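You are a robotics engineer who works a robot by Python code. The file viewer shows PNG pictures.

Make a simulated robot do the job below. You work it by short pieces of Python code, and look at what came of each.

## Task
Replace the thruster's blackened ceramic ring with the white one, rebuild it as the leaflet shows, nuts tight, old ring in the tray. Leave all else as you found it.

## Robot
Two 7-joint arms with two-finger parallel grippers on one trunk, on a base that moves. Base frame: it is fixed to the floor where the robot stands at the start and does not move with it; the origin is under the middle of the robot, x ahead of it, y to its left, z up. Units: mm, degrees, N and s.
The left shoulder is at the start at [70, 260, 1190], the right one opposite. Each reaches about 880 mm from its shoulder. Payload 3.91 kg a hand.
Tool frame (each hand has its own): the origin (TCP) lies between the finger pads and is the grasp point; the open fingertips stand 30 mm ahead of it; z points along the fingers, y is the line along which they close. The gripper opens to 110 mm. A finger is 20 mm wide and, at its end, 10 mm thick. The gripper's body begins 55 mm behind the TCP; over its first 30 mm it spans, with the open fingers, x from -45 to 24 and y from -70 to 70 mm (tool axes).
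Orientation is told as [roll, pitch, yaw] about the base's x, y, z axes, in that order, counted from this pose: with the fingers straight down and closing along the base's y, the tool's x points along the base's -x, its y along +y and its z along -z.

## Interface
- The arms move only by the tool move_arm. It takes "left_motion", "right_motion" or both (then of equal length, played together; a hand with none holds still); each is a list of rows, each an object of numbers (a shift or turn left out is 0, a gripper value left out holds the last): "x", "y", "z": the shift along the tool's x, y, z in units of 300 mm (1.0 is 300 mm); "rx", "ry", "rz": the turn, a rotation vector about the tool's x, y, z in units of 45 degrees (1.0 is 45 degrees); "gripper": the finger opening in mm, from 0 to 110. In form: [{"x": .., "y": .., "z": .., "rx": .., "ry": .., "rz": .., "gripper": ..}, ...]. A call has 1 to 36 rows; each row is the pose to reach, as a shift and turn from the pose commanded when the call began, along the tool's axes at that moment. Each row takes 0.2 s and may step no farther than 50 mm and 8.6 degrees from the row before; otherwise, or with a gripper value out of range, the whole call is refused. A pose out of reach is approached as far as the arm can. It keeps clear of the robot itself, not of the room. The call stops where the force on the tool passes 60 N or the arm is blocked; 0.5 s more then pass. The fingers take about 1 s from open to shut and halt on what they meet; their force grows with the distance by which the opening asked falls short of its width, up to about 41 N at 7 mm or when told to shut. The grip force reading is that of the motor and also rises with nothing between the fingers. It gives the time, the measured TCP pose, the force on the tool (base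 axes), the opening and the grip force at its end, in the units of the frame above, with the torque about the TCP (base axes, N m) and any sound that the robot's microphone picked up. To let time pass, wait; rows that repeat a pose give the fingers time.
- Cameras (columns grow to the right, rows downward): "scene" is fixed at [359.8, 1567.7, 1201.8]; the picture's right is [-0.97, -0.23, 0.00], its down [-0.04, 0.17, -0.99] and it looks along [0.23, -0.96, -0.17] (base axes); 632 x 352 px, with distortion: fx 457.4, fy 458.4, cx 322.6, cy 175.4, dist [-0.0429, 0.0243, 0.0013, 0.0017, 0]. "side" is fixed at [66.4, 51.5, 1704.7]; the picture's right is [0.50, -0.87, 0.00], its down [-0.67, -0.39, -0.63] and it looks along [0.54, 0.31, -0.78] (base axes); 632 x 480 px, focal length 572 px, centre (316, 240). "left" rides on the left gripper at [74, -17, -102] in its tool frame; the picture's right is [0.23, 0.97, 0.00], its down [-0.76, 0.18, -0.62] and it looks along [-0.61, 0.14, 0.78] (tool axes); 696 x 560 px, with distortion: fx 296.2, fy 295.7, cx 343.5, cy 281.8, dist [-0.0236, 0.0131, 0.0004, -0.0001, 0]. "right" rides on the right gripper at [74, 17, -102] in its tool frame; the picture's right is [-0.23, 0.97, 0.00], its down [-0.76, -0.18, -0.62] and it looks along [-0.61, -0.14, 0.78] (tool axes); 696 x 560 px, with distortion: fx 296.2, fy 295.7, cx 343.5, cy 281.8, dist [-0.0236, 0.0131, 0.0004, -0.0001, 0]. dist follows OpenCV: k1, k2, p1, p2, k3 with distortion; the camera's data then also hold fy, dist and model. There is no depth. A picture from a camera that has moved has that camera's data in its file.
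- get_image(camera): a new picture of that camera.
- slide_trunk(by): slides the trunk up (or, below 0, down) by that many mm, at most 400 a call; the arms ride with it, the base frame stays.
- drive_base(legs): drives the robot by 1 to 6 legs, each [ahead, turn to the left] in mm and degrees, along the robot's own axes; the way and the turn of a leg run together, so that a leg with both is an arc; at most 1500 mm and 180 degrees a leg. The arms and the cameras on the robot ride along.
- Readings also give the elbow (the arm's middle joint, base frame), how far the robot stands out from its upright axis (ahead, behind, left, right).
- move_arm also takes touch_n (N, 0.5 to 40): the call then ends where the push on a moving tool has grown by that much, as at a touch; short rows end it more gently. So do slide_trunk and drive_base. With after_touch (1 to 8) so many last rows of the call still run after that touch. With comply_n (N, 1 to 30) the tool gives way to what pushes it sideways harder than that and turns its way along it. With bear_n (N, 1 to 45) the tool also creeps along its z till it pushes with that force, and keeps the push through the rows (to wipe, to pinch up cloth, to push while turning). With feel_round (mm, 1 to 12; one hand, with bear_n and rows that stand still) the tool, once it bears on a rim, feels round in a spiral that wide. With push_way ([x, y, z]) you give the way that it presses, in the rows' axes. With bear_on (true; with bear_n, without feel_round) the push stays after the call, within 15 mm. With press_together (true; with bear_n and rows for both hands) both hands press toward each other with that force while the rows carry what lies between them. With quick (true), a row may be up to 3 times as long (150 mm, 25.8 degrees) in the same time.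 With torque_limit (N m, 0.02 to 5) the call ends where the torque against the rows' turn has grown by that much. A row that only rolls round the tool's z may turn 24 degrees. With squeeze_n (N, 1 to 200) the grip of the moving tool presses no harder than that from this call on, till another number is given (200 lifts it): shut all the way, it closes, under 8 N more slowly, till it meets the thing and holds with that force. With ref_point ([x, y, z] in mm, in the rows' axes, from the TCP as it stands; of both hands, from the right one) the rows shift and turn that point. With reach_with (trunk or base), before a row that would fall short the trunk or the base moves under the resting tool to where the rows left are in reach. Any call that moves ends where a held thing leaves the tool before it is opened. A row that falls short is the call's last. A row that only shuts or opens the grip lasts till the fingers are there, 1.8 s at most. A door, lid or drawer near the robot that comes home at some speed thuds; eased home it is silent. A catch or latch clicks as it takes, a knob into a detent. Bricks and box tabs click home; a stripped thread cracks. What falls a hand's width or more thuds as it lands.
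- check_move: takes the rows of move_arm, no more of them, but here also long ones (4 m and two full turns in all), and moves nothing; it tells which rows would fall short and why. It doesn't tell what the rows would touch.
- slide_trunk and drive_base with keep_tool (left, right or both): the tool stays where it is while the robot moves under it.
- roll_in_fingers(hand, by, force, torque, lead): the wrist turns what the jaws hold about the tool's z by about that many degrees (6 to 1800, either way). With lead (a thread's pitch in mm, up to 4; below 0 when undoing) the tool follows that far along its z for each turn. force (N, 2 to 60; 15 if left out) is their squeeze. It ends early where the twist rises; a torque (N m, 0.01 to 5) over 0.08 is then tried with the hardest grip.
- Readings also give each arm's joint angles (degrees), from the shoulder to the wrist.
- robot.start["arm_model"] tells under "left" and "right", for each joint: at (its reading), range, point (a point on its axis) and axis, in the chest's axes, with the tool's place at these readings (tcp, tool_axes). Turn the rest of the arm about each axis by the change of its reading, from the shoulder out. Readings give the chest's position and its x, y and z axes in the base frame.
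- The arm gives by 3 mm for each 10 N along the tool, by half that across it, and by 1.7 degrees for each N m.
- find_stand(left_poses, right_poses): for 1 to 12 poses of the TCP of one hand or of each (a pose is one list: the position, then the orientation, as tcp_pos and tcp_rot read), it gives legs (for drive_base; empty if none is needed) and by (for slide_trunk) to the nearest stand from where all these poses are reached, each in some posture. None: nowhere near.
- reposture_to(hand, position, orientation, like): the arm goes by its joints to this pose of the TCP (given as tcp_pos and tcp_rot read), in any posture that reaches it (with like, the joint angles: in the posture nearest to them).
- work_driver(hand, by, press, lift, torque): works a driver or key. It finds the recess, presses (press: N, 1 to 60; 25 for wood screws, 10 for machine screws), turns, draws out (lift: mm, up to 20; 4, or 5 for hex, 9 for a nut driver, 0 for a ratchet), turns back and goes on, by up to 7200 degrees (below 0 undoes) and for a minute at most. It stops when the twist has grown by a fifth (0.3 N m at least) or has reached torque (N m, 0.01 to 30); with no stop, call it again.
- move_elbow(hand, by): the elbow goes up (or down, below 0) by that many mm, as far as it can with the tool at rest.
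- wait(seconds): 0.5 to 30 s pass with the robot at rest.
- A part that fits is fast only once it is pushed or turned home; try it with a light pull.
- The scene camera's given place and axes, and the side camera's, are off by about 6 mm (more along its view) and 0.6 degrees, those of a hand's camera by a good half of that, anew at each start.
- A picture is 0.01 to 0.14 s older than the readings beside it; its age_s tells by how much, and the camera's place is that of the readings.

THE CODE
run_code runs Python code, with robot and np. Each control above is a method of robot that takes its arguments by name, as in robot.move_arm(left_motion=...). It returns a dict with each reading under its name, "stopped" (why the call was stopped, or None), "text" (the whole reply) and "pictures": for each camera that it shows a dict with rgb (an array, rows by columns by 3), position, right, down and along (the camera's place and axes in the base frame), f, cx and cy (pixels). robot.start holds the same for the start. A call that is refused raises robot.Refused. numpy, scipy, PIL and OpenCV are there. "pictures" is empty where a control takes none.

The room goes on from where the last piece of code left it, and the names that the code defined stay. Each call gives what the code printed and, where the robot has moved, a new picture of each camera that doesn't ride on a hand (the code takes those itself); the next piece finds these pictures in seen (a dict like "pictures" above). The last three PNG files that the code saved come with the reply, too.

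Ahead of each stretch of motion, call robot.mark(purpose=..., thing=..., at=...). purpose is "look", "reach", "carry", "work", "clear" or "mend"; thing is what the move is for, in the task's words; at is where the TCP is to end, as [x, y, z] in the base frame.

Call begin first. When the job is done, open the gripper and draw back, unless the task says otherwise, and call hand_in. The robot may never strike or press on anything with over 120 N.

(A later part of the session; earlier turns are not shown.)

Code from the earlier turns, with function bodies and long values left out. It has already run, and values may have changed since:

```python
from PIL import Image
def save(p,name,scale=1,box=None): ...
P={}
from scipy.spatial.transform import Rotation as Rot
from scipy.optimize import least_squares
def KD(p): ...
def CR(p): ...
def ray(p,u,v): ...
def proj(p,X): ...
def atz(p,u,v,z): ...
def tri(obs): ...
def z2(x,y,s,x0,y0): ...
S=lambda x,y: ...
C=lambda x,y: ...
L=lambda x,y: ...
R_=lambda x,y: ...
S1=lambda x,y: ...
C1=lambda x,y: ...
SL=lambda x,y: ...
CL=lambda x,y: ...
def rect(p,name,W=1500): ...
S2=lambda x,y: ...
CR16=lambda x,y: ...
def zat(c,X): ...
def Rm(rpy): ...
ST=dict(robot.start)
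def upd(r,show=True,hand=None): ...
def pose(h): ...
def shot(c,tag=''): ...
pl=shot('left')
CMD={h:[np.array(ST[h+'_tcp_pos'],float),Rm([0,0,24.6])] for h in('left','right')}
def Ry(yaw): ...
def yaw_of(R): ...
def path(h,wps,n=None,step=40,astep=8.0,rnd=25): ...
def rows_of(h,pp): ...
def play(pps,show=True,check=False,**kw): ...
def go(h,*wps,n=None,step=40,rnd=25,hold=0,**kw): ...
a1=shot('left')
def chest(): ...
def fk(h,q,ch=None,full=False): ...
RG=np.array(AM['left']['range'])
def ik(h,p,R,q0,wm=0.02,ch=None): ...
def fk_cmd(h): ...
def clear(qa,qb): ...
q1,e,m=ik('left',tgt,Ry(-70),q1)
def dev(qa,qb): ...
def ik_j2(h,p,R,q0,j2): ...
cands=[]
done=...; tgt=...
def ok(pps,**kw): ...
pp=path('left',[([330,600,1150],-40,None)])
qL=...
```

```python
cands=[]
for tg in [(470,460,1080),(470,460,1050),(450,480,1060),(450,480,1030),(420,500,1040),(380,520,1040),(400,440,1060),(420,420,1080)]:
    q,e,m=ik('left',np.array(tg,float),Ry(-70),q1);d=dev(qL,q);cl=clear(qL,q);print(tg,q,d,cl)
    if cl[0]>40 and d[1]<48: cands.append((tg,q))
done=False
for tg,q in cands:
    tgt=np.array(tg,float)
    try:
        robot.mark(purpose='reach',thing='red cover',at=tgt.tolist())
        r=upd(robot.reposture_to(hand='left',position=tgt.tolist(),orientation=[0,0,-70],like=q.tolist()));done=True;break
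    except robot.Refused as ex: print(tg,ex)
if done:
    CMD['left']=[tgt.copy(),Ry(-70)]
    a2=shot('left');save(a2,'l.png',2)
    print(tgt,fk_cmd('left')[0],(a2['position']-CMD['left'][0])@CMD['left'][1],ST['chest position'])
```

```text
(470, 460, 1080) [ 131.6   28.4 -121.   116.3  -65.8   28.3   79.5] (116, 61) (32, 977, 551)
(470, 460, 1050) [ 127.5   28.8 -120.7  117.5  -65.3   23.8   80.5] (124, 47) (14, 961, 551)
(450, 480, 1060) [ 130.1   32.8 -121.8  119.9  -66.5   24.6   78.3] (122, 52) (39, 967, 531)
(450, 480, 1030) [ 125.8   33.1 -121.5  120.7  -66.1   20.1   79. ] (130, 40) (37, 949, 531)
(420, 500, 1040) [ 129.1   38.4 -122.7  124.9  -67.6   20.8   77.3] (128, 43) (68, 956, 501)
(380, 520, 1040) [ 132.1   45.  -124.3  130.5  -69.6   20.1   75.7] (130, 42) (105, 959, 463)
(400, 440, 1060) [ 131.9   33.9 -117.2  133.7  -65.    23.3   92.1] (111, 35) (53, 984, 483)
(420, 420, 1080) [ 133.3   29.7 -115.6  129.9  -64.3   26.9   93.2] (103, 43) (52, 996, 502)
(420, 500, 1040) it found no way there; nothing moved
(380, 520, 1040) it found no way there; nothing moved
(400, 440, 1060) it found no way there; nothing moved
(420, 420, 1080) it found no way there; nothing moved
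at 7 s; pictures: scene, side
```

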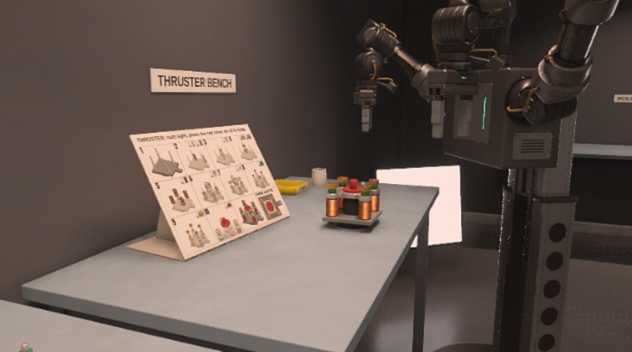

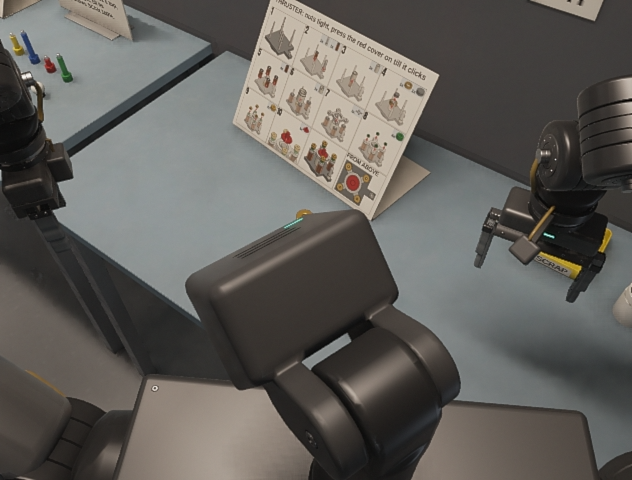

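```python
done=False
for tg,y in [((530,390,1120),-70),((530,390,1120),-20),((560,350,1120),-40),((520,420,1170),-40),((500,380,1200),-40),((480,350,1120),0)]:
    tgt=np.array(tg,float)
    print(tg,y,end=' ');play({'left':[(tgt,Ry(y),None)]},check=True)
    try:
        robot.mark(purpose='reach',thing='red cover',at=tgt.tolist())
        r=upd(robot.reposture_to(hand='left',position=tgt.tolist(),orientation=[0,0,y]));done=True;break
    except robot.Refused as ex: print(tg,ex)
if done:
    CMD['left']=[tgt.copy(),Ry(y)]
    a2=shot('left');save(a2,'l.png',2)
    print(tgt,fk_cmd('left')[0],(a2['position']-CMD['left'][0])@CMD['left'][1],ST['chest position'])
```

```text
(530, 390, 1120) -70 left hand would fall short: row 1 (row 1: joint 2, 5 at its end (1 is at the shoulder); short by 109.0 mm and 11.0 degrees; another posture of the arm reaches the last pose; with reach_with the robot looks for a place from which the rows are in reach)
(530, 390, 1120) it found no way there; nothing moved
(530, 390, 1120) -20 left hand would fall short: row 1 (row 1: joint 2, 5 at its end (1 is at the shoulder); short by 109.0 mm and 8.0 degrees; another posture of the arm reaches the last pose; with reach_with the robot looks for a place from which the rows are in reach)
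(530, 390, 1120) it found no way there; nothing moved
(560, 350, 1120) -40 left hand would fall short: row 1 (row 1: joint 2, 5 at its end (1 is at the shoulder); short by 158.0 mm and 0.0 degrees; another posture of the arm reaches the last pose; with reach_with the robot looks for a place from which the rows are in reach)
(560, 350, 1120) it found no way there; nothing moved
(520, 420, 1170) -40 left hand would fall short: row 1 (row 1: joint 2, 5 at its end (1 is at the shoulder); short by 93.0 mm and 0.0 degrees; another posture of the arm reaches the last pose; with reach_with the robot looks for a place from which the rows are in reach)
(520, 420, 1170) it found no way there; nothing moved
(500, 380, 1200) -40 left hand would fall short: row 1 (row 1: joint 2, 5 at its end (1 is at the shoulder); short by 107.0 mm and 0.0 degrees; another posture of the arm reaches the last pose; with reach_with the robot looks for a place from which the rows are in reach)
(500, 380, 1200) it found no way there; nothing moved
(480, 350, 1120) 0 left hand would fall short: row 1 (row 1: joint 2, 5 at its end (1 is at the shoulder); short by 98.0 mm and 14.0 degrees; another posture of the arm reaches the last pose; with reach_with the robot looks for a place from which the rows are in reach)
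(480, 350, 1120) it found no way there; nothing moved
at 7 s; pictures: scene, side
```

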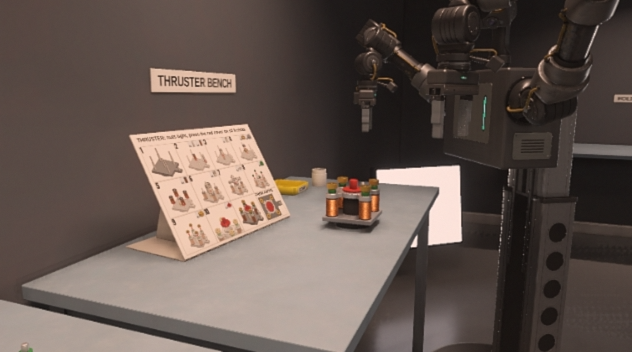

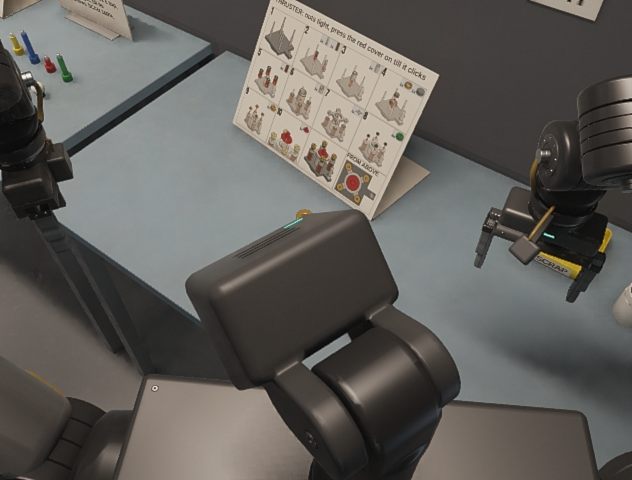

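```python
out=[]
for tg in [(x,y,z) for x in(300,350,400) for y in(380,440,500,560) for z in(990,1030,1070)]:
    q,e,m=ik('left',np.array(tg,float),Ry(-70),q1);d=dev(qL,q);cl=clear(qL,q)
    if d[1]<32 and e<1: print(tg,q,round(m),d,cl)
qR=np.array(ST['right_joint angles'])
c,Rc=chest()
for hd in (25,35,45,55):
    Rc2=Rot.from_euler('z',hd,degrees=True).as_matrix()
    print(hd,[ (round(e),round(m)) for q,e,m in [ik('right',np.array(p,float),Ry(y),[115,0,-118,90,-60,25,-70],ch=(c,Rc2)) for p,y in [((523,402,990),-80),((615,390,990),-80),((523,402,1050),-80),((512,310,990),-80),((560,150,885),-90),((660,150,885),-90),((870,-17,930),-130),((788,-158,920),-130)]]])
```

```text
(300, 560, 990) [ 131.4   60.4 -129.4  139.4  -74.1   10.9   69.1] 5 (127, 26) (177, 928, 407)
(350, 440, 990) [ 137.2   25.8 -144.5  144.   -41.1    5.3   95.1] 0 (110, 17) (49, 936, 457)
(350, 440, 1030) [ 141.4   30.5 -136.9  144.   -47.6   14.4   96.1] 0 (106, 17) (56, 975, 454)
(350, 440, 1070) [ 137.    38.6 -116.6  143.4  -64.    25.1   97.4] 1 (105, 31) (89, 999, 442)
(350, 500, 990) [ 125.1   46.4 -123.6  139.2  -67.9   10.3   83.2] 5 (130, 22) (106, 930, 435)
(350, 500, 1030) [ 132.1   46.4 -123.1  138.9  -68.6   17.8   83. ] 5 (125, 31) (112, 960, 437)
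(350, 560, 990) [ 126.7   53.6 -127.   131.   -71.7   11.7   67.8] 12 (136, 30) (147, 923, 433)
(400, 380, 990) [ 120.9   23.6 -116.   138.   -61.     9.9  105.9] 6 (119, 5) (30, 946, 485)
(400, 380, 1030) [ 126.8   24.9 -113.8  137.7  -60.9   17.3  105.7] 6 (108, 12) (32, 975, 486)
(400, 380, 1070) [ 132.2   26.2 -111.5  136.4  -61.5   24.8  104.6] 8 (96, 27) (56, 1001, 486)
(400, 440, 990) [ 121.2   33.1 -119.1  134.9  -64.3   10.9   93. ] 9 (128, 14) (47, 935, 481)
(400, 440, 1030) [ 127.5   33.6 -118.   134.6  -64.5   17.9   92.8] 9 (119, 24) (45, 964, 482)
(400, 500, 990) [ 122.2   41.  -122.4  129.4  -67.3   12.1   79.4] 15 (136, 26) (81, 925, 481)
25 [(3, 0), (1, 0), (5, 0), (0, 13), (0, 22), (0, 21), (0, 15), (0, 12)]
35 [(0, 12), (0, 17), (0, 12), (0, 23), (0, 15), (0, 19), (0, 13), (0, 5)]
45 [(0, 22), (0, 20), (0, 22), (0, 23), (0, 5), (0, 17), (0, 8), (38, 0)]
55 [(0, 21), (0, 19), (0, 21), (0, 15), (11, 0), (0, 12), (5, 0), (0, 28)]
at 7 s; pictures: none, as the robot has not moved
```

```python
done=False
for tg in [(400,380,1070),(400,440,990),(400,500,990),(350,500,990),(350,560,990)]:
    tgt=np.array(tg,float);q,e,m=ik('left',tgt,Ry(-70),q1)
    try:
        robot.mark(purpose='reach',thing='red cover',at=tgt.tolist())
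        r=upd(robot.reposture_to(hand='left',position=tgt.tolist(),orientation=[0,0,-70],like=q.tolist()));done=True;break
    except robot.Refused as ex: print(tg,ex)
if done:
    CMD['left']=[tgt.copy(),Ry(-70)]
    a2=shot('left');save(a2,'l.png',2)
    print(tgt,fk_cmd('left')[0],(a2['position']-CMD['left'][0])@CMD['left'][1],ST['chest position'])
```

```text
(400, 380, 1070) it found no way there; nothing moved
(400, 440, 990) it found no way there; nothing moved
time: 12.8 | left_tcp_pos: [400.3, 499.5, 990.2] | left_tcp_rot: [-0.3, 0.0, -70.0] | left_ft_force: [-0.4, -0.7, 0.7] | left_torque: [0.02, -0.01, 0.02] | left_width: 69.8 | left_grip_force: 0.0 | left_joint angles: [120.4, 41.7, -119.3, 129.4, -69.7, 12.3, 79.5] | right_tcp_pos: [580.3, 36.1, 1116.1] | right_tcp_rot: [0.0, -0.1, 2.8] | right_ft_force: [-0.5, -0.1, -0.4] | right_torque: [-0.03, -0.01, 0.0] | right_width: 110.1 | right_grip_force: 0.1 | right_joint angles: [135.6, 33.6, -109.0, 131.1, -70.5, 32.9, -151.4]
[400. 500. 990.] [399.6 500.5 988.2] [  75.3  -17.4 -102.2] [133.2, 69.1, 1187.1]
at 13 s; pictures: scene, side, l.png
```

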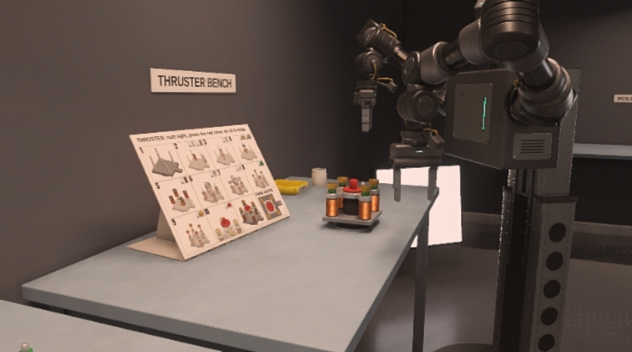

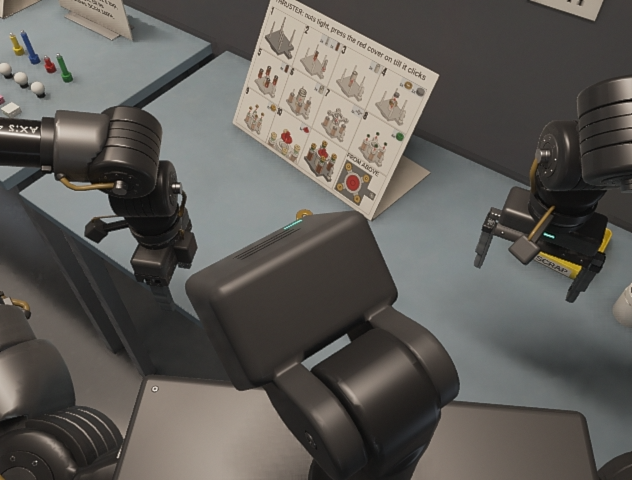

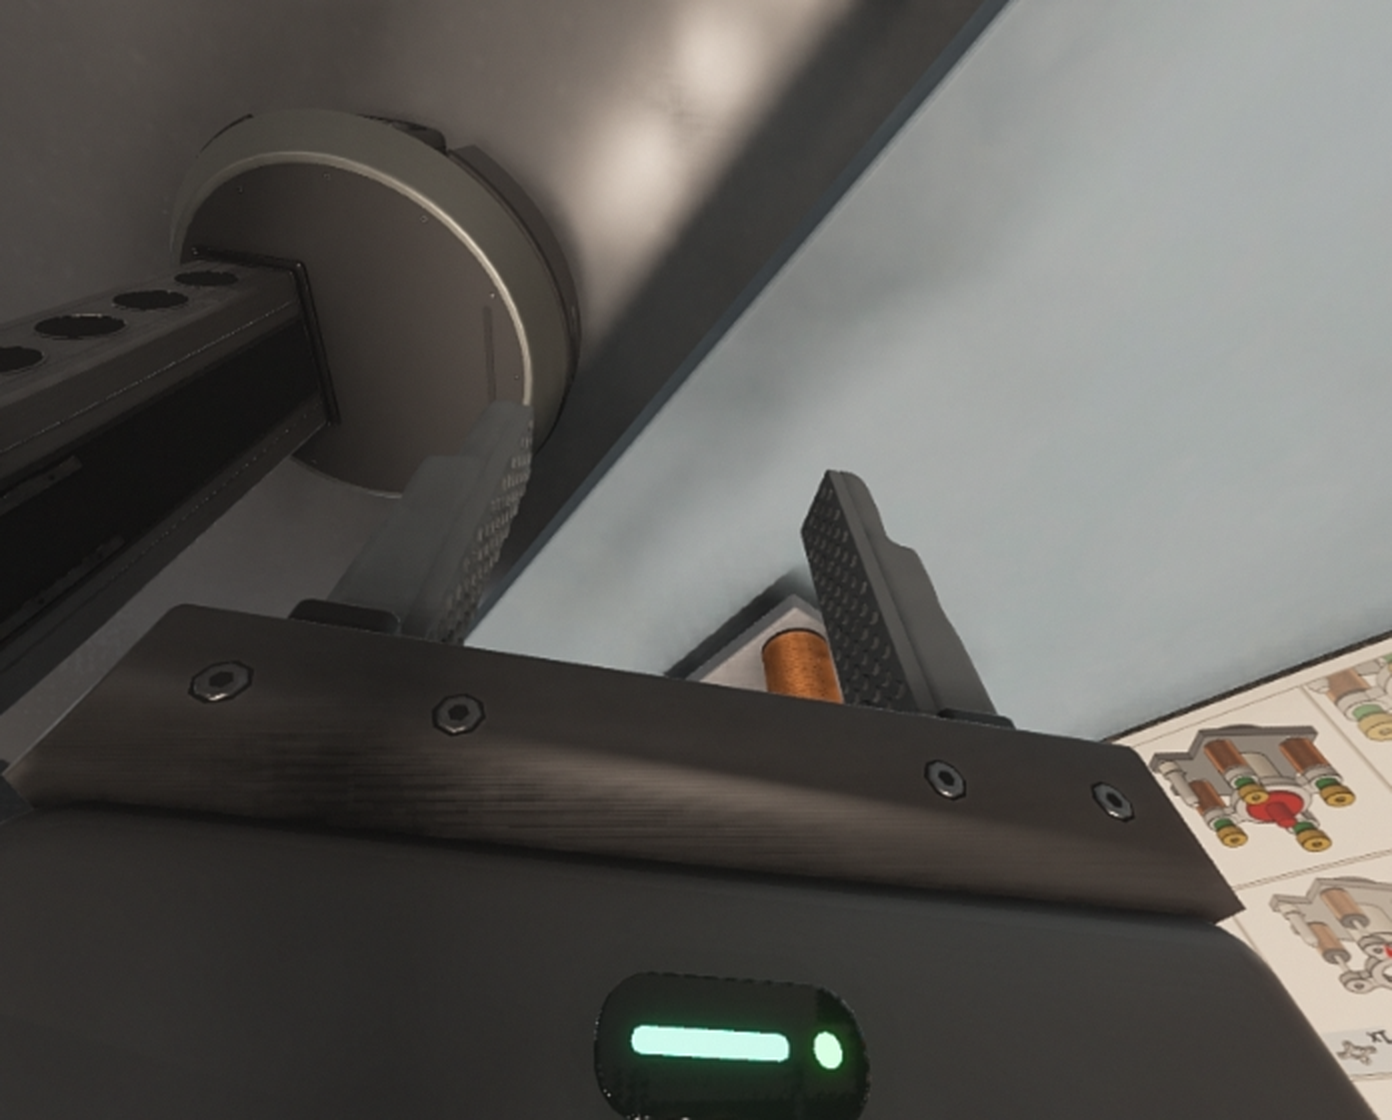

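```python
_play=play
def play(pps,show=True,check=False,**kw):
    if check: return _play(pps,check=True)
    n=max(len(v) for v in pps.values())
    c=robot.check_move(**{h+'_motion':rows_of(h,v+[v[-1]]*(n-len(v))) for h,v in pps.items()})
    if not c['text'].startswith('every row is in reach'): raise RuntimeError(c['text'])
    return _play(pps,show=show,**kw)
robot.mark(purpose='reach',thing='red cover',at=[563,350,1055])
go('left',([460,445,1050],-80,60),([563,350,1055],-97,60))
a3=shot('left');save(a3,'l.png',2)
print(fk_cmd('left')[0],(a3['position']-CMD['left'][0])@CMD['left'][1],ST['chest position'])
```

```text
time: 15.0 | left_tcp_pos: [561.6, 349.3, 1053.1] | left_tcp_rot: [-0.3, 0.1, -97.2] | left_ft_force: [-0.1, 1.2, 0.1] | left_torque: [-0.03, -0.03, 0.02] | left_width: 60.1 | left_grip_force: 0.0 | left_joint angles: [121.2, 8.9, -112.8, 98.7, -68.2, 28.0, 57.2] | left joints allow a turn about the tool's z of: [240.0, -110.0]
  cmd left [ 563.  350. 1055.] [  0.   0. -97.] meas-cmd [-1.4 -0.7 -1.9]
[ 561.8  350.8 1054.1] [  74.   -18.8 -100. ] [133.3, 68.9, 1189.4]
at 15 s; pictures: scene, side, l.png
```

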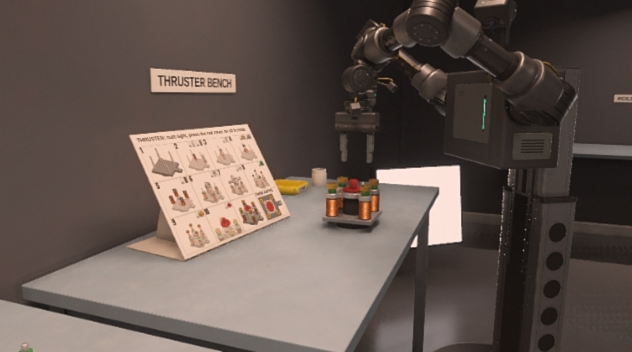

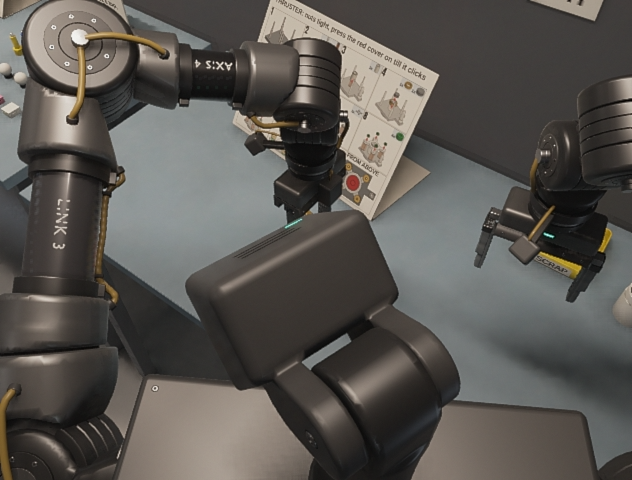

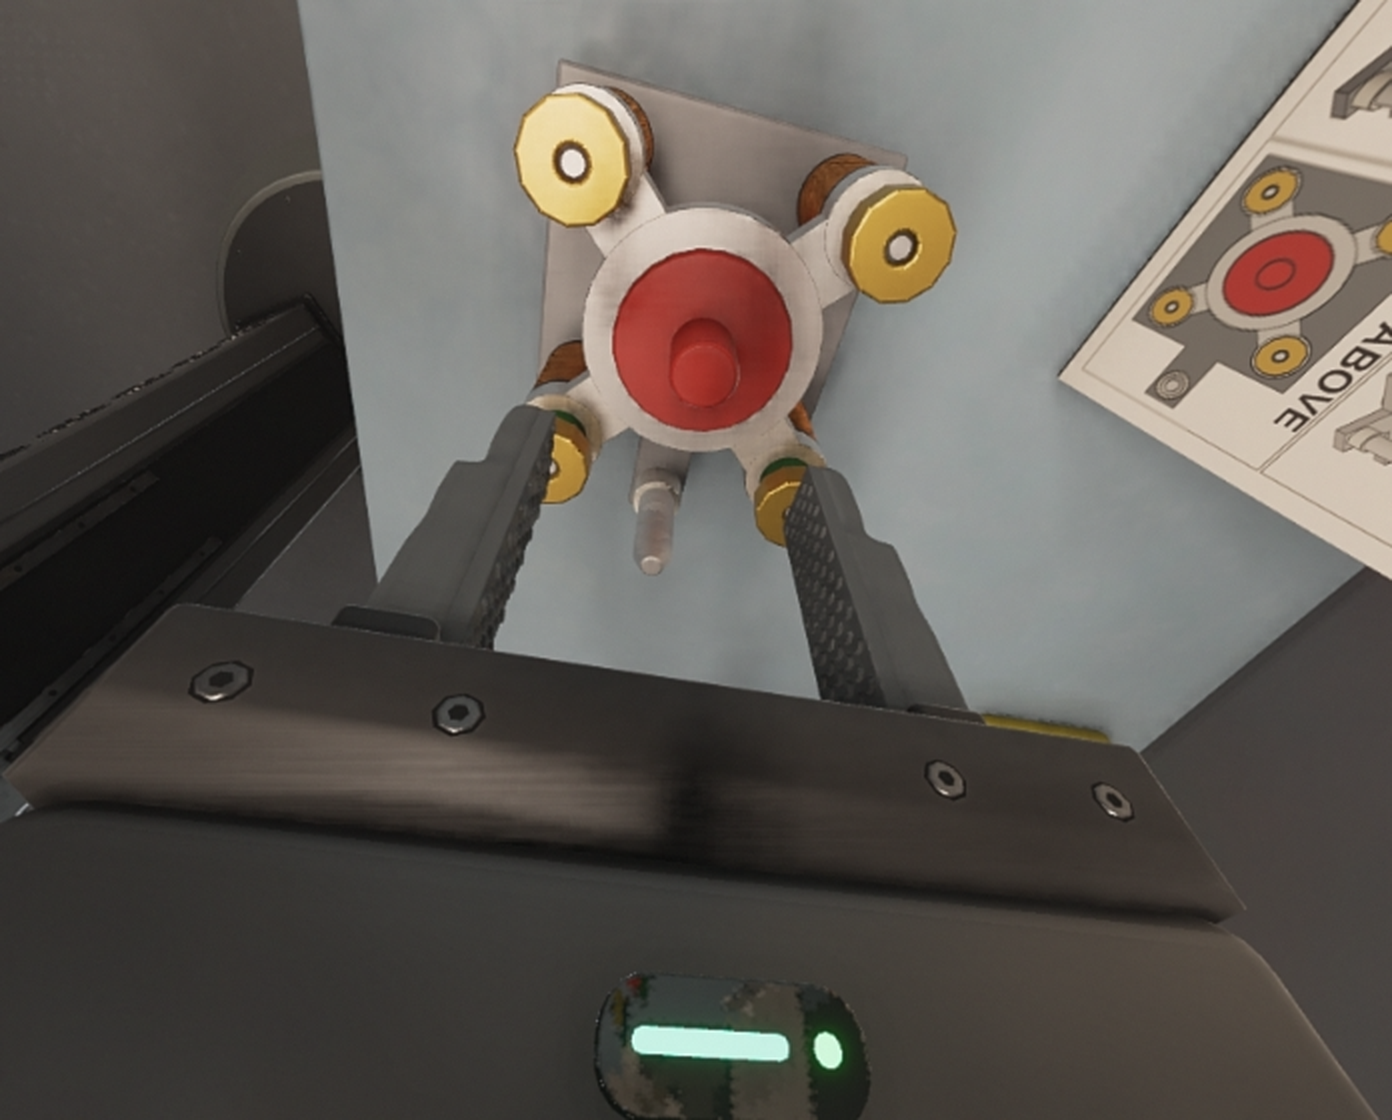

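```python
from PIL import ImageDraw
HC={'left':[np.array([74.3,-17,-101.5]),np.array([[0.2277,0.9737,0],[-0.7605,0.178,-0.6245],[-0.6081,0.142,0.781]])],
    'right':[np.array([74.3,17,-101.5]),np.array([[-0.2277,0.9737,0],[-0.7605,-0.178,-0.6245],[-0.6081,-0.142,0.781]])]}
def toolcam(h,hc=None):
    t,M=hc or HC[h]; p=dict(P[h]); p['position']=t;p['right'],p['down'],p['along']=M; return p
def zoom(p,box,s,pts=None,lines=None,gain=1,grid=False):
    a=np.clip(255*(p['rgb']/255.)**(1/gain),0,255).astype(np.uint8)
    im=Image.fromarray(a).crop(box); im=im.resize((int(im.width*s),int(im.height*s)),Image.BICUBIC); d=ImageDraw.Draw(im)
    T=lambda u,v:((u-box[0]+.5)*s-.5,(v-box[1]+.5)*s-.5)
    for u,v in (pts if pts is not None else []):
        x,y=T(u,v); d.line([x-5,y,x+5,y],fill=(255,0,255)); d.line([x,y-5,x,y+5],fill=(255,0,255))
    for ln in (lines or []):
        for u,v in ln:
            x,y=T(u,v); d.ellipse([x-1,y-1,x+1,y+1],fill=(0,255,255))
    return im
def tile(ims,name,cols=None):
    cols=cols or len(ims);rows=-(-len(ims)//cols);w=max(i.width for i in ims);h=max(i.height for i in ims)
    o=Image.new('RGB',(w*cols,h*rows))
    for k,i in enumerate(ims): o.paste(i,(w*(k%cols),h*(k//cols)))
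    o.save(name)
ims=[];boxes=[]
for p,w in((P['left'],110.2),(a1,69.8),(a3,60.1)):
    for sy in(-1,1):
        uv=proj(toolcam('left'),[[10,sy*w/2,30],[-10,sy*w/2,30],[10,sy*(w/2+10),30]])
        c=uv[:2].mean(0).astype(int);box=(c[0]-25,c[1]-25,c[0]+25,c[1]+25);boxes.append(box)
        ims.append(zoom(p,box,10,uv,gain=1.6))
tile([ims[i] for i in(0,2,4,1,3,5)],'f.png',3);print(boxes)
```

```text
[(np.int64(206), np.int64(189), np.int64(256), np.int64(239)), (np.int64(418), np.int64(232), np.int64(468), np.int64(282)), (np.int64(248), np.int64(197), np.int64(298), np.int64(247)), (np.int64(382), np.int64(225), np.int64(432), np.int64(275)), (np.int64(258), np.int64(199), np.int64(308), np.int64(249)), (np.int64(374), np.int64(223), np.int64(424), np.int64(273))]
at 15 s; pictures: f.png
```

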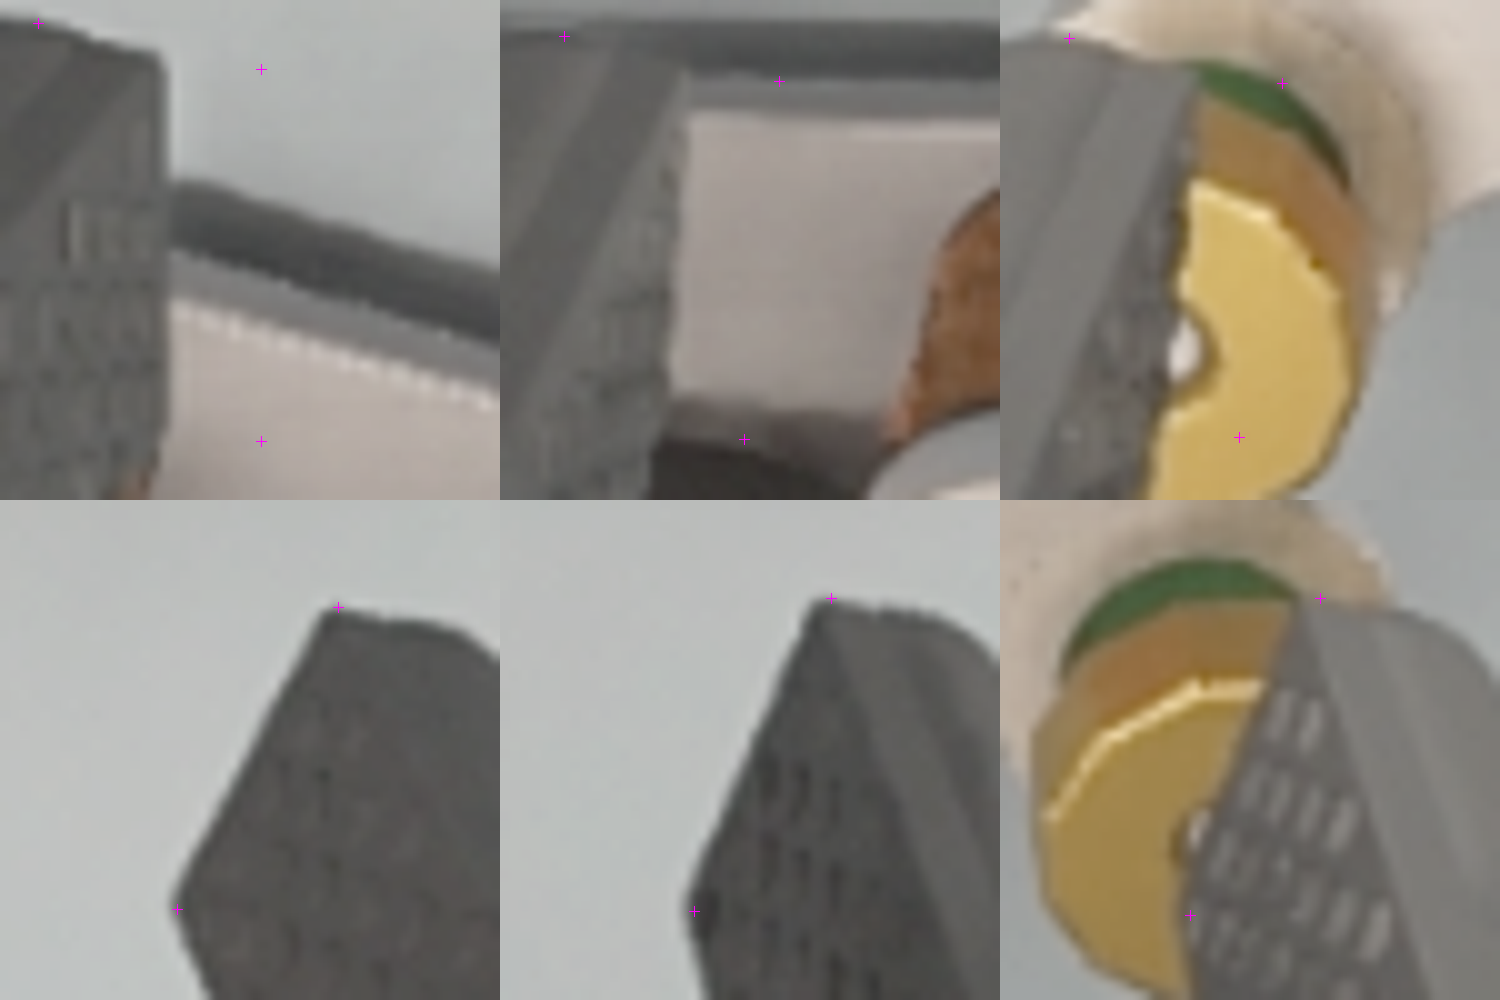

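```python
FO=[] # (w,sy,sx,u,v)
for w,sy,sx,x,y,b in [(110.2,-1,1,164,55,0),(110.2,-1,-1,168,445,0),(110.2,1,1,325,108,1),(110.2,1,-1,170,405,1),(69.8,-1,1,190,68,2),(69.8,1,1,315,100,3),(69.8,1,-1,183,408,3),(60.1,-1,1,203,70,4),(60.1,1,1,297,97,5),(60.1,1,-1,178,405,5)]:
    FO.append((w,sy,sx,*z2(x,y,10,boxes[b][0],boxes[b][1])))
h2=lambda x,y:z2(x,y,2,0,0)
# views: (picture, pose estimate, observations)
def mean_pose(p,cmd=None):
    t,M=HC0['left'];R=CR(p).T@np.linalg.svd(M)[0]@np.linalg.svd(M)[2]
    return (p['position']-R@t+p['tp'])/2,Rot.from_matrix([R,p['tR']]).mean().as_matrix()
HC0={h:[v[0].copy(),v[1].copy()] for h,v in HC.items()}
V=[(P['left'],dict(NL=z2(675,672,6,160,190),cNL=z2(881,322,6,160,190))),
   (a1,dict(NL=h2(594,555),K=h2(502,632),cNL=h2(653,420),cNR=h2(397,414))),
   (a2,dict(cNL=h2(793,597))),
   (pl,dict(cNL=z2(100,272,1.5,0,0))),
   (a3,dict(NL=h2(572,162),FL=h2(901,246),K=h2(703,374),NR=z2(1182-1000,345,10,258,199),FR=z2(205,330,10,374,223),cNL=h2(560,62),cFL=h2(906,158),CA=h2(651,565)))]
names=['NL','FL','NR','FR','K','cNL','cNR','cFL']
def model(m):
    cx,cy,th,s,zt,zk,sp,zp=m;Rz=Rot.from_euler('z',th,degrees=True).as_matrix();c=np.array([cx,cy,0])
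    return dict(NL=c+Rz@[-s,s,zt],FL=c+Rz@[s,s,zt],NR=c+Rz@[-s,-s,zt],FR=c+Rz@[s,-s,zt],K=c+[0,0,zk],cNL=c+Rz@[-sp,sp,zp],cNR=c+Rz@[-sp,-sp,zp],cFL=c+Rz@[sp,sp,zp])
def hc_of(x,h='left'): return [HC0[h][0]+x[:3],CR(toolcam(h,HC0[h]))@Rot.from_rotvec(np.radians(x[3:6])).as_matrix()]
def res(x):
    tc=toolcam('left',hc_of(x));r=[x[:3]/3,x[3:6]/.35,[(x[7]-10)/.3,(x[8]-30)/.5]]
    for w,sy,sx,u,v in FO: r.append((proj(tc,[sx*x[7],sy*(w+x[6])/2,x[8]])[0]-[u,v])/.5)
    Mo=model(x[9:17])
    for k,(p,ob) in enumerate(V):
        d=x[17+6*k:23+6*k];tp,tR=mean_pose(p);tp=tp+d[:3];tR=Rot.from_rotvec(np.radians(d[3:])).as_matrix()@tR
        r+= [d[:3]/.8,d[3:]/.08]
        for n,uv in ob.items():
            if n in Mo: r.append((proj(tc,(Mo[n]-tp)@tR)[0]-uv)/.4)
    return np.concatenate(r)
x0=np.r_[np.zeros(6),3,10,30,563.5,350.4,-7,46,973,979,66,882,np.zeros(6*len(V))]
s=least_squares(res,x0);x=s.x;sd=np.sqrt(np.diag(np.linalg.inv(s.jac.T@s.jac)))
np.set_printoptions(precision=2)
print(x[:9],sd[:9]);print(x[9:17],sd[9:17]);print(x[17:].reshape(-1,6));print(s.cost*2,len(s.fun)-len(x));print(s.fun[8:28])
HC['left']=hc_of(x);MO=model(x[9:17]);print(MO)
tp,tR=mean_pose(a3);print('a3 pose',tp+x[-6:-3],yaw_of(Rot.from_rotvec(np.radians(x[-3:])).as_matrix()@tR))
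```

```text
[-0.76  2.72  1.67  0.07 -0.02 -0.18  2.28  9.87 29.95] [0.6  0.36 0.85 0.1  0.15 0.11 0.51 0.1  0.49]
[568.83 355.95  -6.67  46.29 965.14 968.31  66.64 875.62] [0.76 0.71 0.14 0.24 1.15 1.2  0.32 1.36]
[[-1.13  1.26 -1.    0.04  0.05  0.02]
 [-1.36 -0.38  0.15 -0.07  0.04  0.01]
 [ 0.97 -0.36  0.89 -0.02 -0.04  0.  ]
 [ 0.6  -0.08  0.57 -0.02 -0.04  0.02]
 [ 0.92 -0.44 -0.6  -0.01 -0.02 -0.03]]
157.96512109307432 41
[ 0.05  0.64  1.05 -2.65  0.38 -0.57 -0.37  0.55  0.21  0.46 -0.23 -0.79 -0.65  0.47 -1.42  0.4   0.98 -0.08 -0.79  1.76]
{'NL': array([528.23, 407.3 , 965.14]), 'FL': array([620.19, 396.55, 965.14]), 'NR': array([517.48, 315.35, 965.14]), 'FR': array([609.44, 304.6 , 965.14]), 'K': array([568.83, 355.95, 968.31]), 'cNL': array([510.38, 429.88, 875.62]), 'cNR': array([494.91, 297.5 , 875.62]), 'cFL': array([642.76, 414.4 , 875.62])}
a3 pose [ 561.94  349.29 1052.56] [ -0.26   0.11 -97.25]
at 15 s; pictures: none, as the robot has not moved
```

```python
i=28;ims=[]
for k,(p,ob) in enumerate(V):
    i+=6
    for n in ob:
        if n in MO: print(k,n,s.fun[i:i+2]*.4);i+=2
    d=x[17+6*k:23+6*k];tp,tR=mean_pose(p);tp=tp+d[:3];tR=Rot.from_rotvec(np.radians(d[3:])).as_matrix()@tR
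    uv=proj(toolcam('left'),(np.array(list(MO.values()))-tp)@tR)
    if k==1: ims.append(zoom(p,(160,190,340,340),4,uv))
    if k==4: ims.append(zoom(p,(245,20,490,290),4,uv))
tile(ims,'f.png')
```

```text
0 NL [ 0.21 -0.19]
0 cNL [ 0.18 -0.15]
1 NL [ 0.3  -0.53]
1 K [0.18 0.82]
1 cNL [-0.51 -0.35]
1 cNR [-0.19 -0.15]
2 cNL [0.15 0.3 ]
3 cNL [-0.11  0.18]
4 NL [0.59 0.78]
4 FL [-1.1  0.7]
4 K [ 0.21 -1.01]
4 NR [-2.28 -0.59]
4 FR [2.78 0.31]
4 cNL [ 0.38 -0.35]
4 cFL [-0.25 -0.15]
at 15 s; pictures: f.png
```

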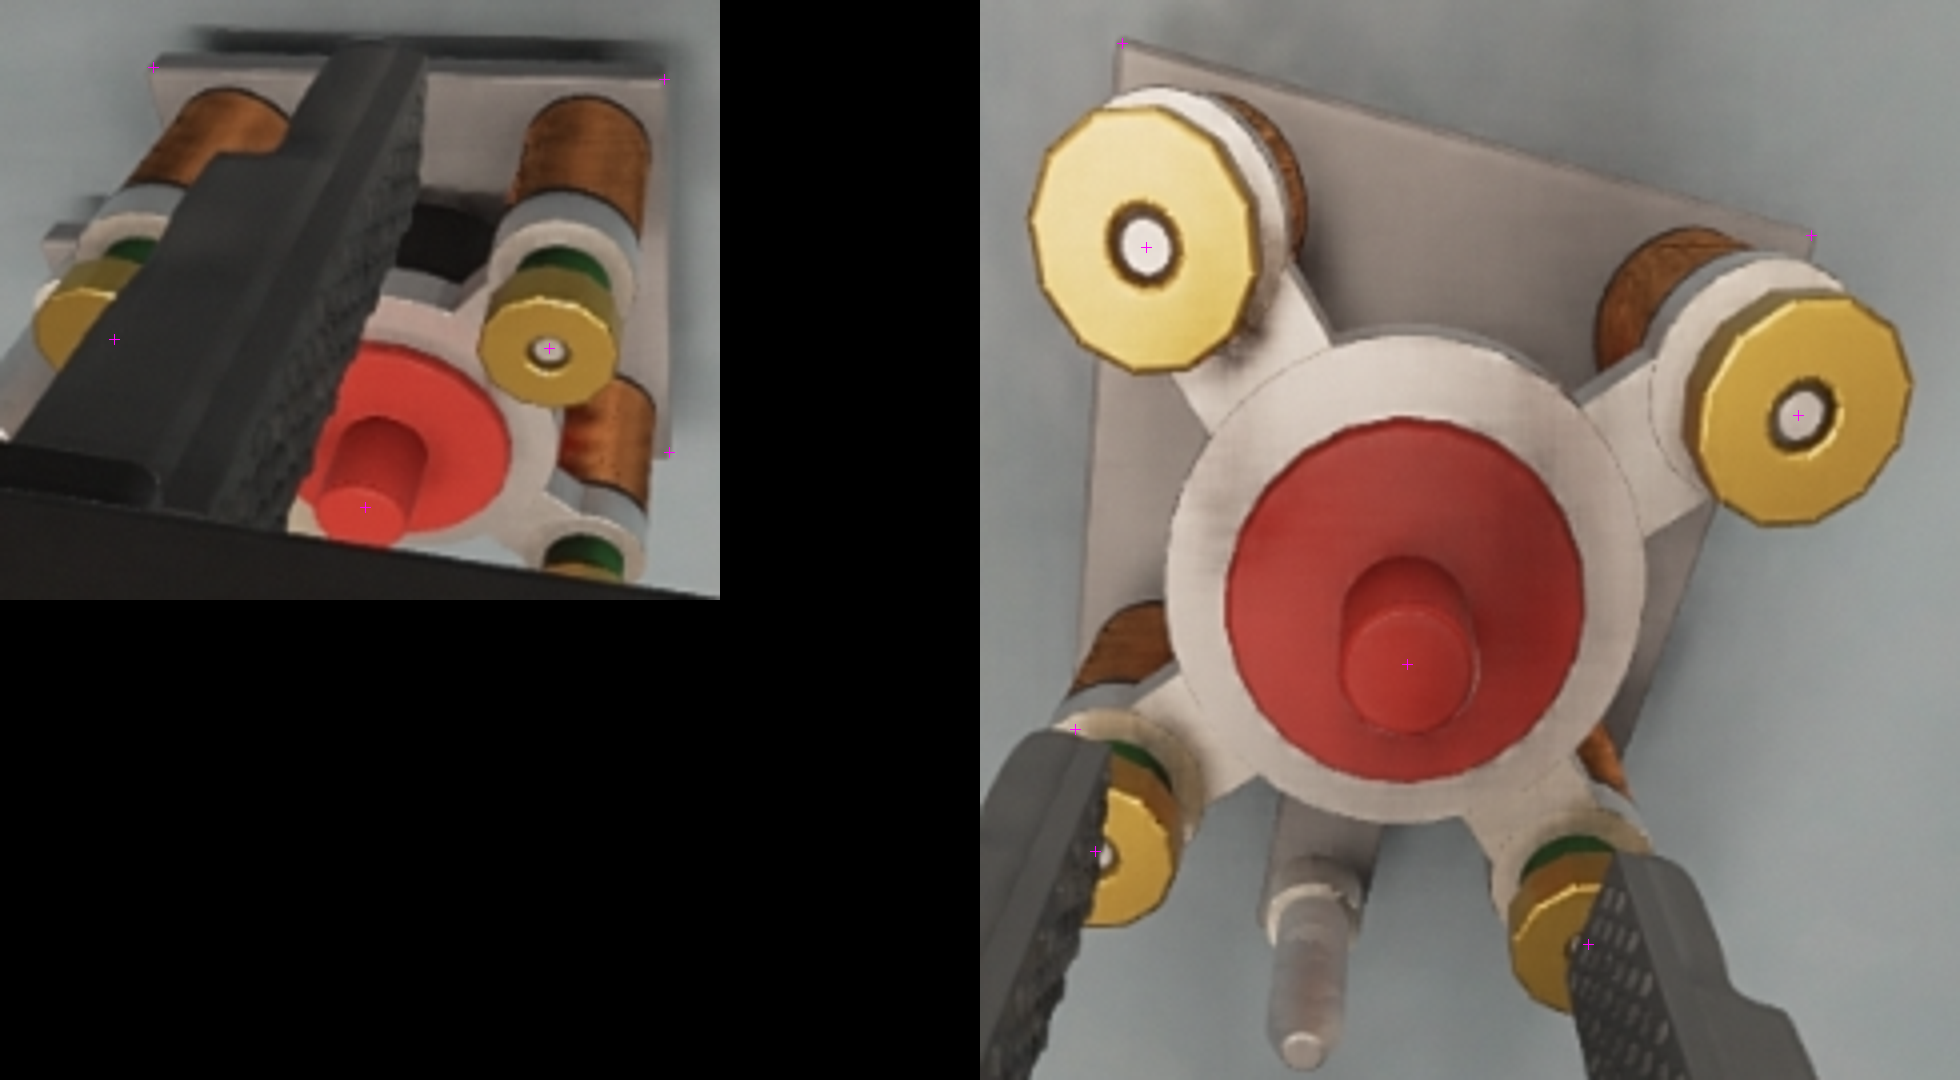

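```python
V[4][1].pop('NR');V[4][1].pop('FR')
z4=lambda x,y:z2(x-980,y,4,245,20)
V[4][1].update(NL=z4(1145,245),FL=z4(1801,413),K=z4(1408,671),cNL=z4(1121,44),cFL=z4(1814,236))
V[1][1].update(K=z2(362,517,4,160,190),NL=z2(549,351,4,160,190),cFL=z2(668,457,4,160,190))
s=least_squares(res,x);x=s.x;sd=np.sqrt(np.diag(np.linalg.inv(s.jac.T@s.jac)))
print(x[:9],sd[:9]);print(x[9:17],sd[9:17]);print(x[17:].reshape(-1,6));print(s.cost*2,len(s.fun)-len(x))
HC['left']=hc_of(x);MO=model(x[9:17]);print(MO);XF=x.copy()
def wcam(h,tp,tR):
    t,M=HC[h];p=dict(P[h]);p['position']=tp+tR@t;p['right'],p['down'],p['along']=M@tR.T;return p
tp,tR=mean_pose(a3);tp=tp+x[-6:-3];tR=Rot.from_rotvec(np.radians(x[-3:])).as_matrix()@tR;print(tp,yaw_of(tR))
c3=wcam('left',tp,tR)
def fitc(cam,pix,z):
    W=np.array([atz(cam,u,v,z) for u,v in pix]);f=least_squares(lambda c:np.hypot(W[:,0]-c[0],W[:,1]-c[1])-c[2],[*W.mean(0)[:2],10]);return f.x
print('nut',fitc(c3,[z4(*q) for q in[(1028,215),(1045,148),(1090,106),(1155,103),(1212,132),(1251,196),(1259,270),(1236,335),(1190,373),(1130,374),(1075,345),(1036,285)]],MO['NL'][2]))
print('knob',fitc(c3,[z4(*q) for q in[(1343,670),(1408,609),(1474,672),(1408,735)]],MO['K'][2]))
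for z in(940,944,948,952): print(z,'cover',fitc(c3,[z4(*q) for q in[(1226,598),(1405,420),(1585,600),(1405,783)]],z),'spider',fitc(c3,[z4(*q) for q in[(1166,575),(1405,336),(1645,580),(1405,824)]],z))
print('leaflet corner',atz(c3,*h2(1060,377),849))
```

```text
[-1.53  2.8   1.7   0.04 -0.27 -0.17  2.05  9.82 29.95] [0.57 0.35 0.85 0.1  0.14 0.1  0.51 0.1  0.49]
[568.74 355.91  -6.64  46.48 965.3  970.47  66.9  874.91] [0.76 0.7  0.14 0.25 1.14 1.18 0.3  1.36]
[[-0.92  1.36 -0.62  0.04  0.05  0.03]
 [-1.39 -0.52  0.07 -0.06  0.07  0.02]
 [ 0.84 -0.42  0.83 -0.02 -0.03  0.  ]
 [ 0.69  0.2   0.49 -0.01 -0.04  0.03]
 [ 0.79 -0.61 -0.76 -0.01  0.   -0.04]]
46.26725409100461 39
{'NL': array([527.95, 407.45, 965.3 ]), 'FL': array([620.28, 396.71, 965.3 ]), 'NR': array([517.2 , 315.12, 965.3 ]), 'FR': array([609.54, 304.38, 965.3 ]), 'K': array([568.74, 355.91, 970.47]), 'cNL': array([510.02, 430.1 , 874.91]), 'cNR': array([494.56, 297.19, 874.91]), 'cFL': array([642.93, 414.64, 874.91])}
[ 561.81  349.12 1052.41] [ -0.29   0.11 -97.26]
nut [527.74 407.25  15.42]
knob [568.86 355.27  10.19]
940 cover [569.02 354.03  31.84] spider [568.81 355.51  42.17]
944 cover [568.8  355.33  31.24] spider [568.59 356.78  41.38]
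948 cover [568.58 356.62  30.64] spider [568.38 358.05  40.59]
952 cover [568.36 357.92  30.04] spider [568.16 359.32  39.79]
leaflet corner [762.34 329.58 849.  ]
at 15 s; pictures: none, as the robot has not moved
```

```python
CMD['left']=[tp.copy(),tR.copy()]
YW=-96.6
CEN=np.array([568.7,355.9])
robot.mark(purpose='reach',thing='red cover',at=[*CEN,982])
go('left',([*CEN,1015],YW,44),([*CEN,982],YW,44),step=25)
a4=shot('left')
def circ(c,z,r,n=60): a=np.linspace(0,2*np.pi,n,endpoint=False);return np.c_[c[0]+r*np.cos(a),c[1]+r*np.sin(a),np.full(n,z)]
cam=wcam('left',*CMD['left'])
zoom(a4,(200,20,500,340),4,proj(cam,list(MO.values())),[proj(cam,circ(CEN,970.5,10.2)),proj(cam,circ(CEN,946,31))]).save('l.png')
```

```text
time: 16.4 | left_tcp_pos: [569.5, 355.6, 983.1] | left_tcp_rot: [0.1, -0.1, -96.4] | left_ft_force: [0.8, 0.1, 0.6] | left_torque: [-0.01, -0.01, -0.04] | left_width: 43.8 | left_grip_force: 0.0 | left_joint angles: [113.2, 8.6, -115.3, 98.0, -65.3, 19.7, 57.5] | left joints allow a turn about the tool's z of: [240.0, -120.0]
  cmd left [568.7 355.9 982. ] [  0.    0.  -96.6] meas-cmd [ 0.8 -0.3  1.1]
at 16 s; pictures: scene, side, l.png
```

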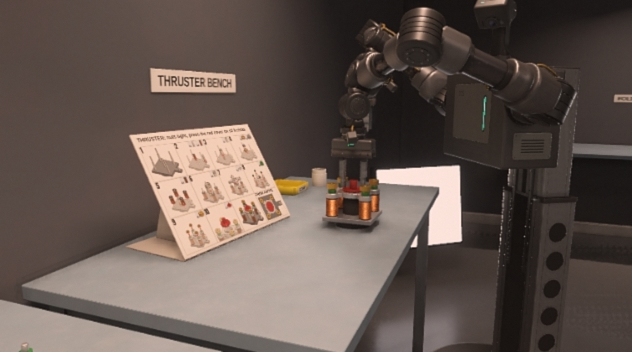

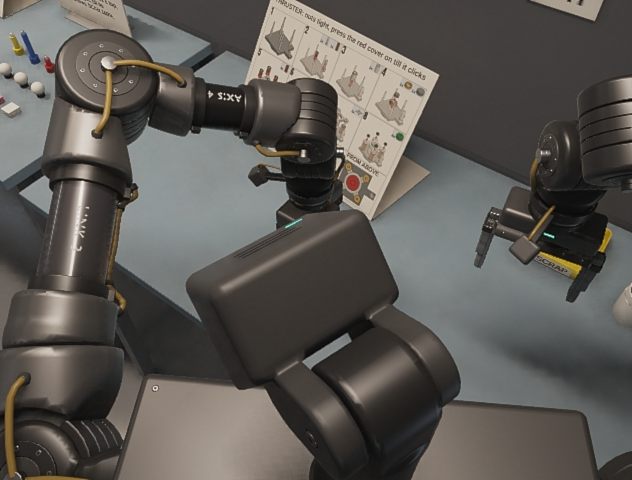

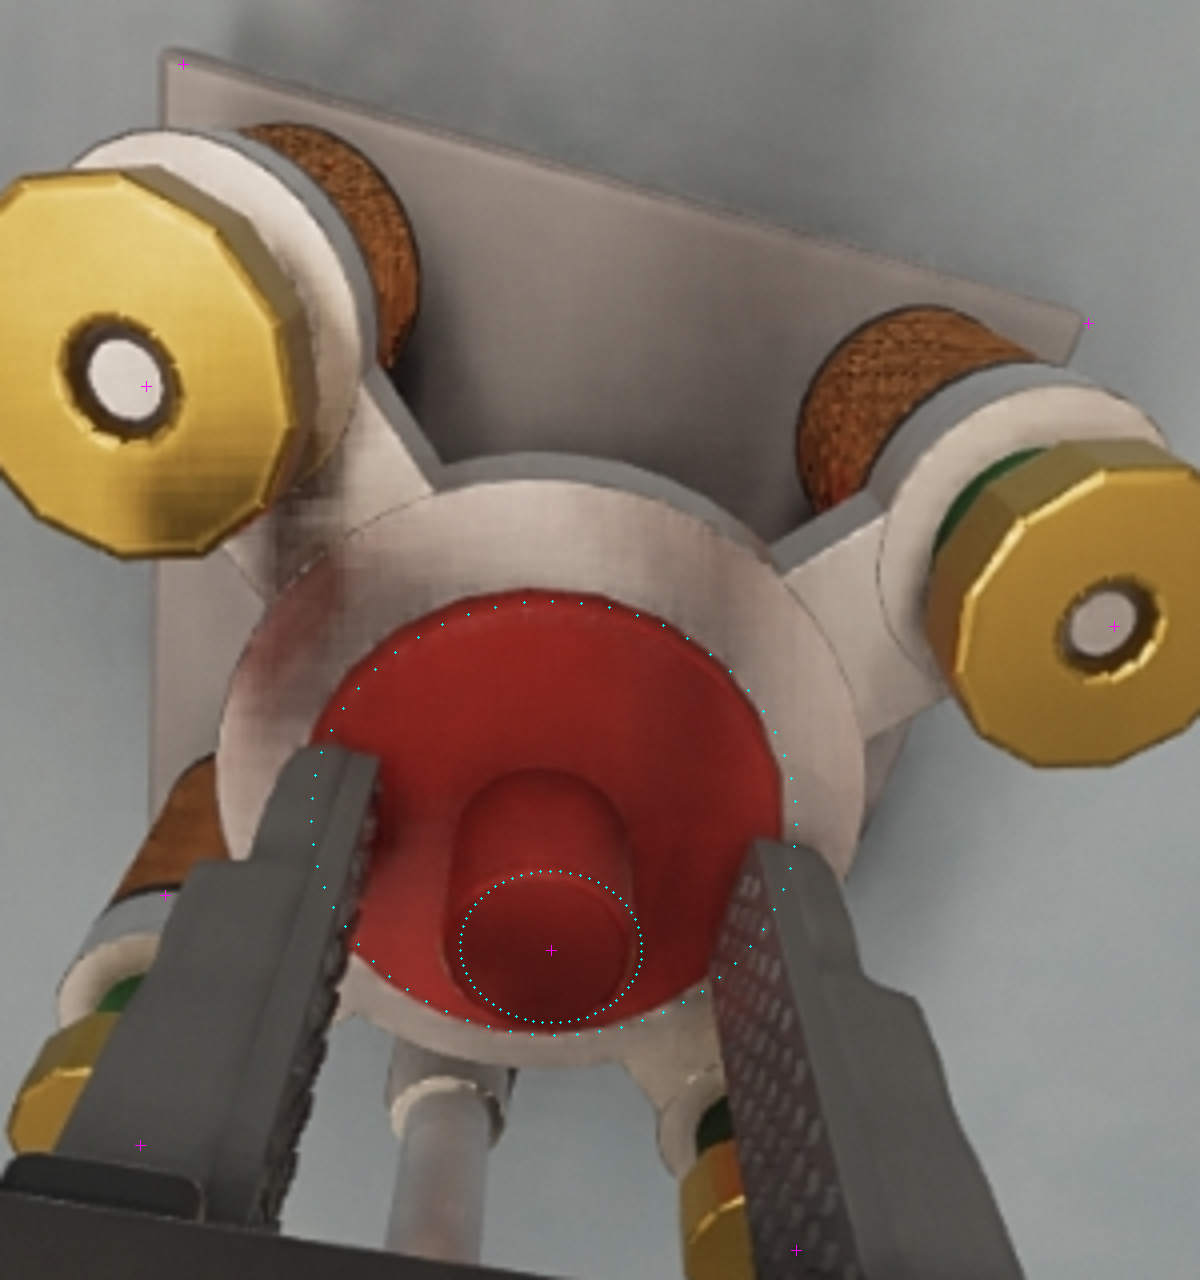

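```python
z4=lambda x,y:z2(x,y,4,200,20)
V.append((a4,dict(NL=z4(125,377),FL=z4(1102,623),K=z4(540,950),cNL=z4(167,52),cFL=z4(1083,318))))
for w,sy,sx,X,Y in[(43.8,-1,1,379,759),(43.8,1,1,757,838),(43.8,1,-1,710,975)]: FO.append((w,sy,sx,*z4(X,Y)))
def refit():
    global x,MO,s
    x=np.r_[x,np.zeros(17+6*len(V)-len(x))]
    s=least_squares(res,x);x=s.x;sd=np.sqrt(np.diag(np.linalg.inv(s.jac.T@s.jac)))
    print(x[:9],sd[:9]);print(x[9:17],sd[9:17]);print(s.cost*2,len(s.fun)-len(x))
    HC['left']=hc_of(x);MO=model(x[9:17])
    tp,tR=mean_pose(V[-1][0]);tp=tp+x[-6:-3];tR=Rot.from_rotvec(np.radians(x[-3:])).as_matrix()@tR;print('pose',tp,yaw_of(tR),x[-6:]);return tp,tR
tp,tR=refit();print('knob in tool',(MO['K']-tp)@tR, fk_cmd('left')[0],yaw_of(fk_cmd('left')[1]))
```

```text
[-0.89  2.61  1.27  0.05 -0.17 -0.12  2.6   9.97 29.96] [0.48 0.28 0.76 0.08 0.13 0.1  0.38 0.09 0.49]
[568.1  356.5   -6.59  46.42 966.53 972.05  66.83 876.8 ] [0.56 0.58 0.12 0.21 0.95 0.96 0.26 1.13]
77.7065486567842 55
pose [569.71 355.43 982.1 ] [  0.14  -0.09 -96.46] [ 0.38 -0.41 -1.3  -0.03  0.    0.01]
knob in tool [ 0.9  -1.75 10.04] [570.02 355.41 983.33] [  0.15  -0.09 -96.54]
at 16 s; pictures: none, as the robot has not moved
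```

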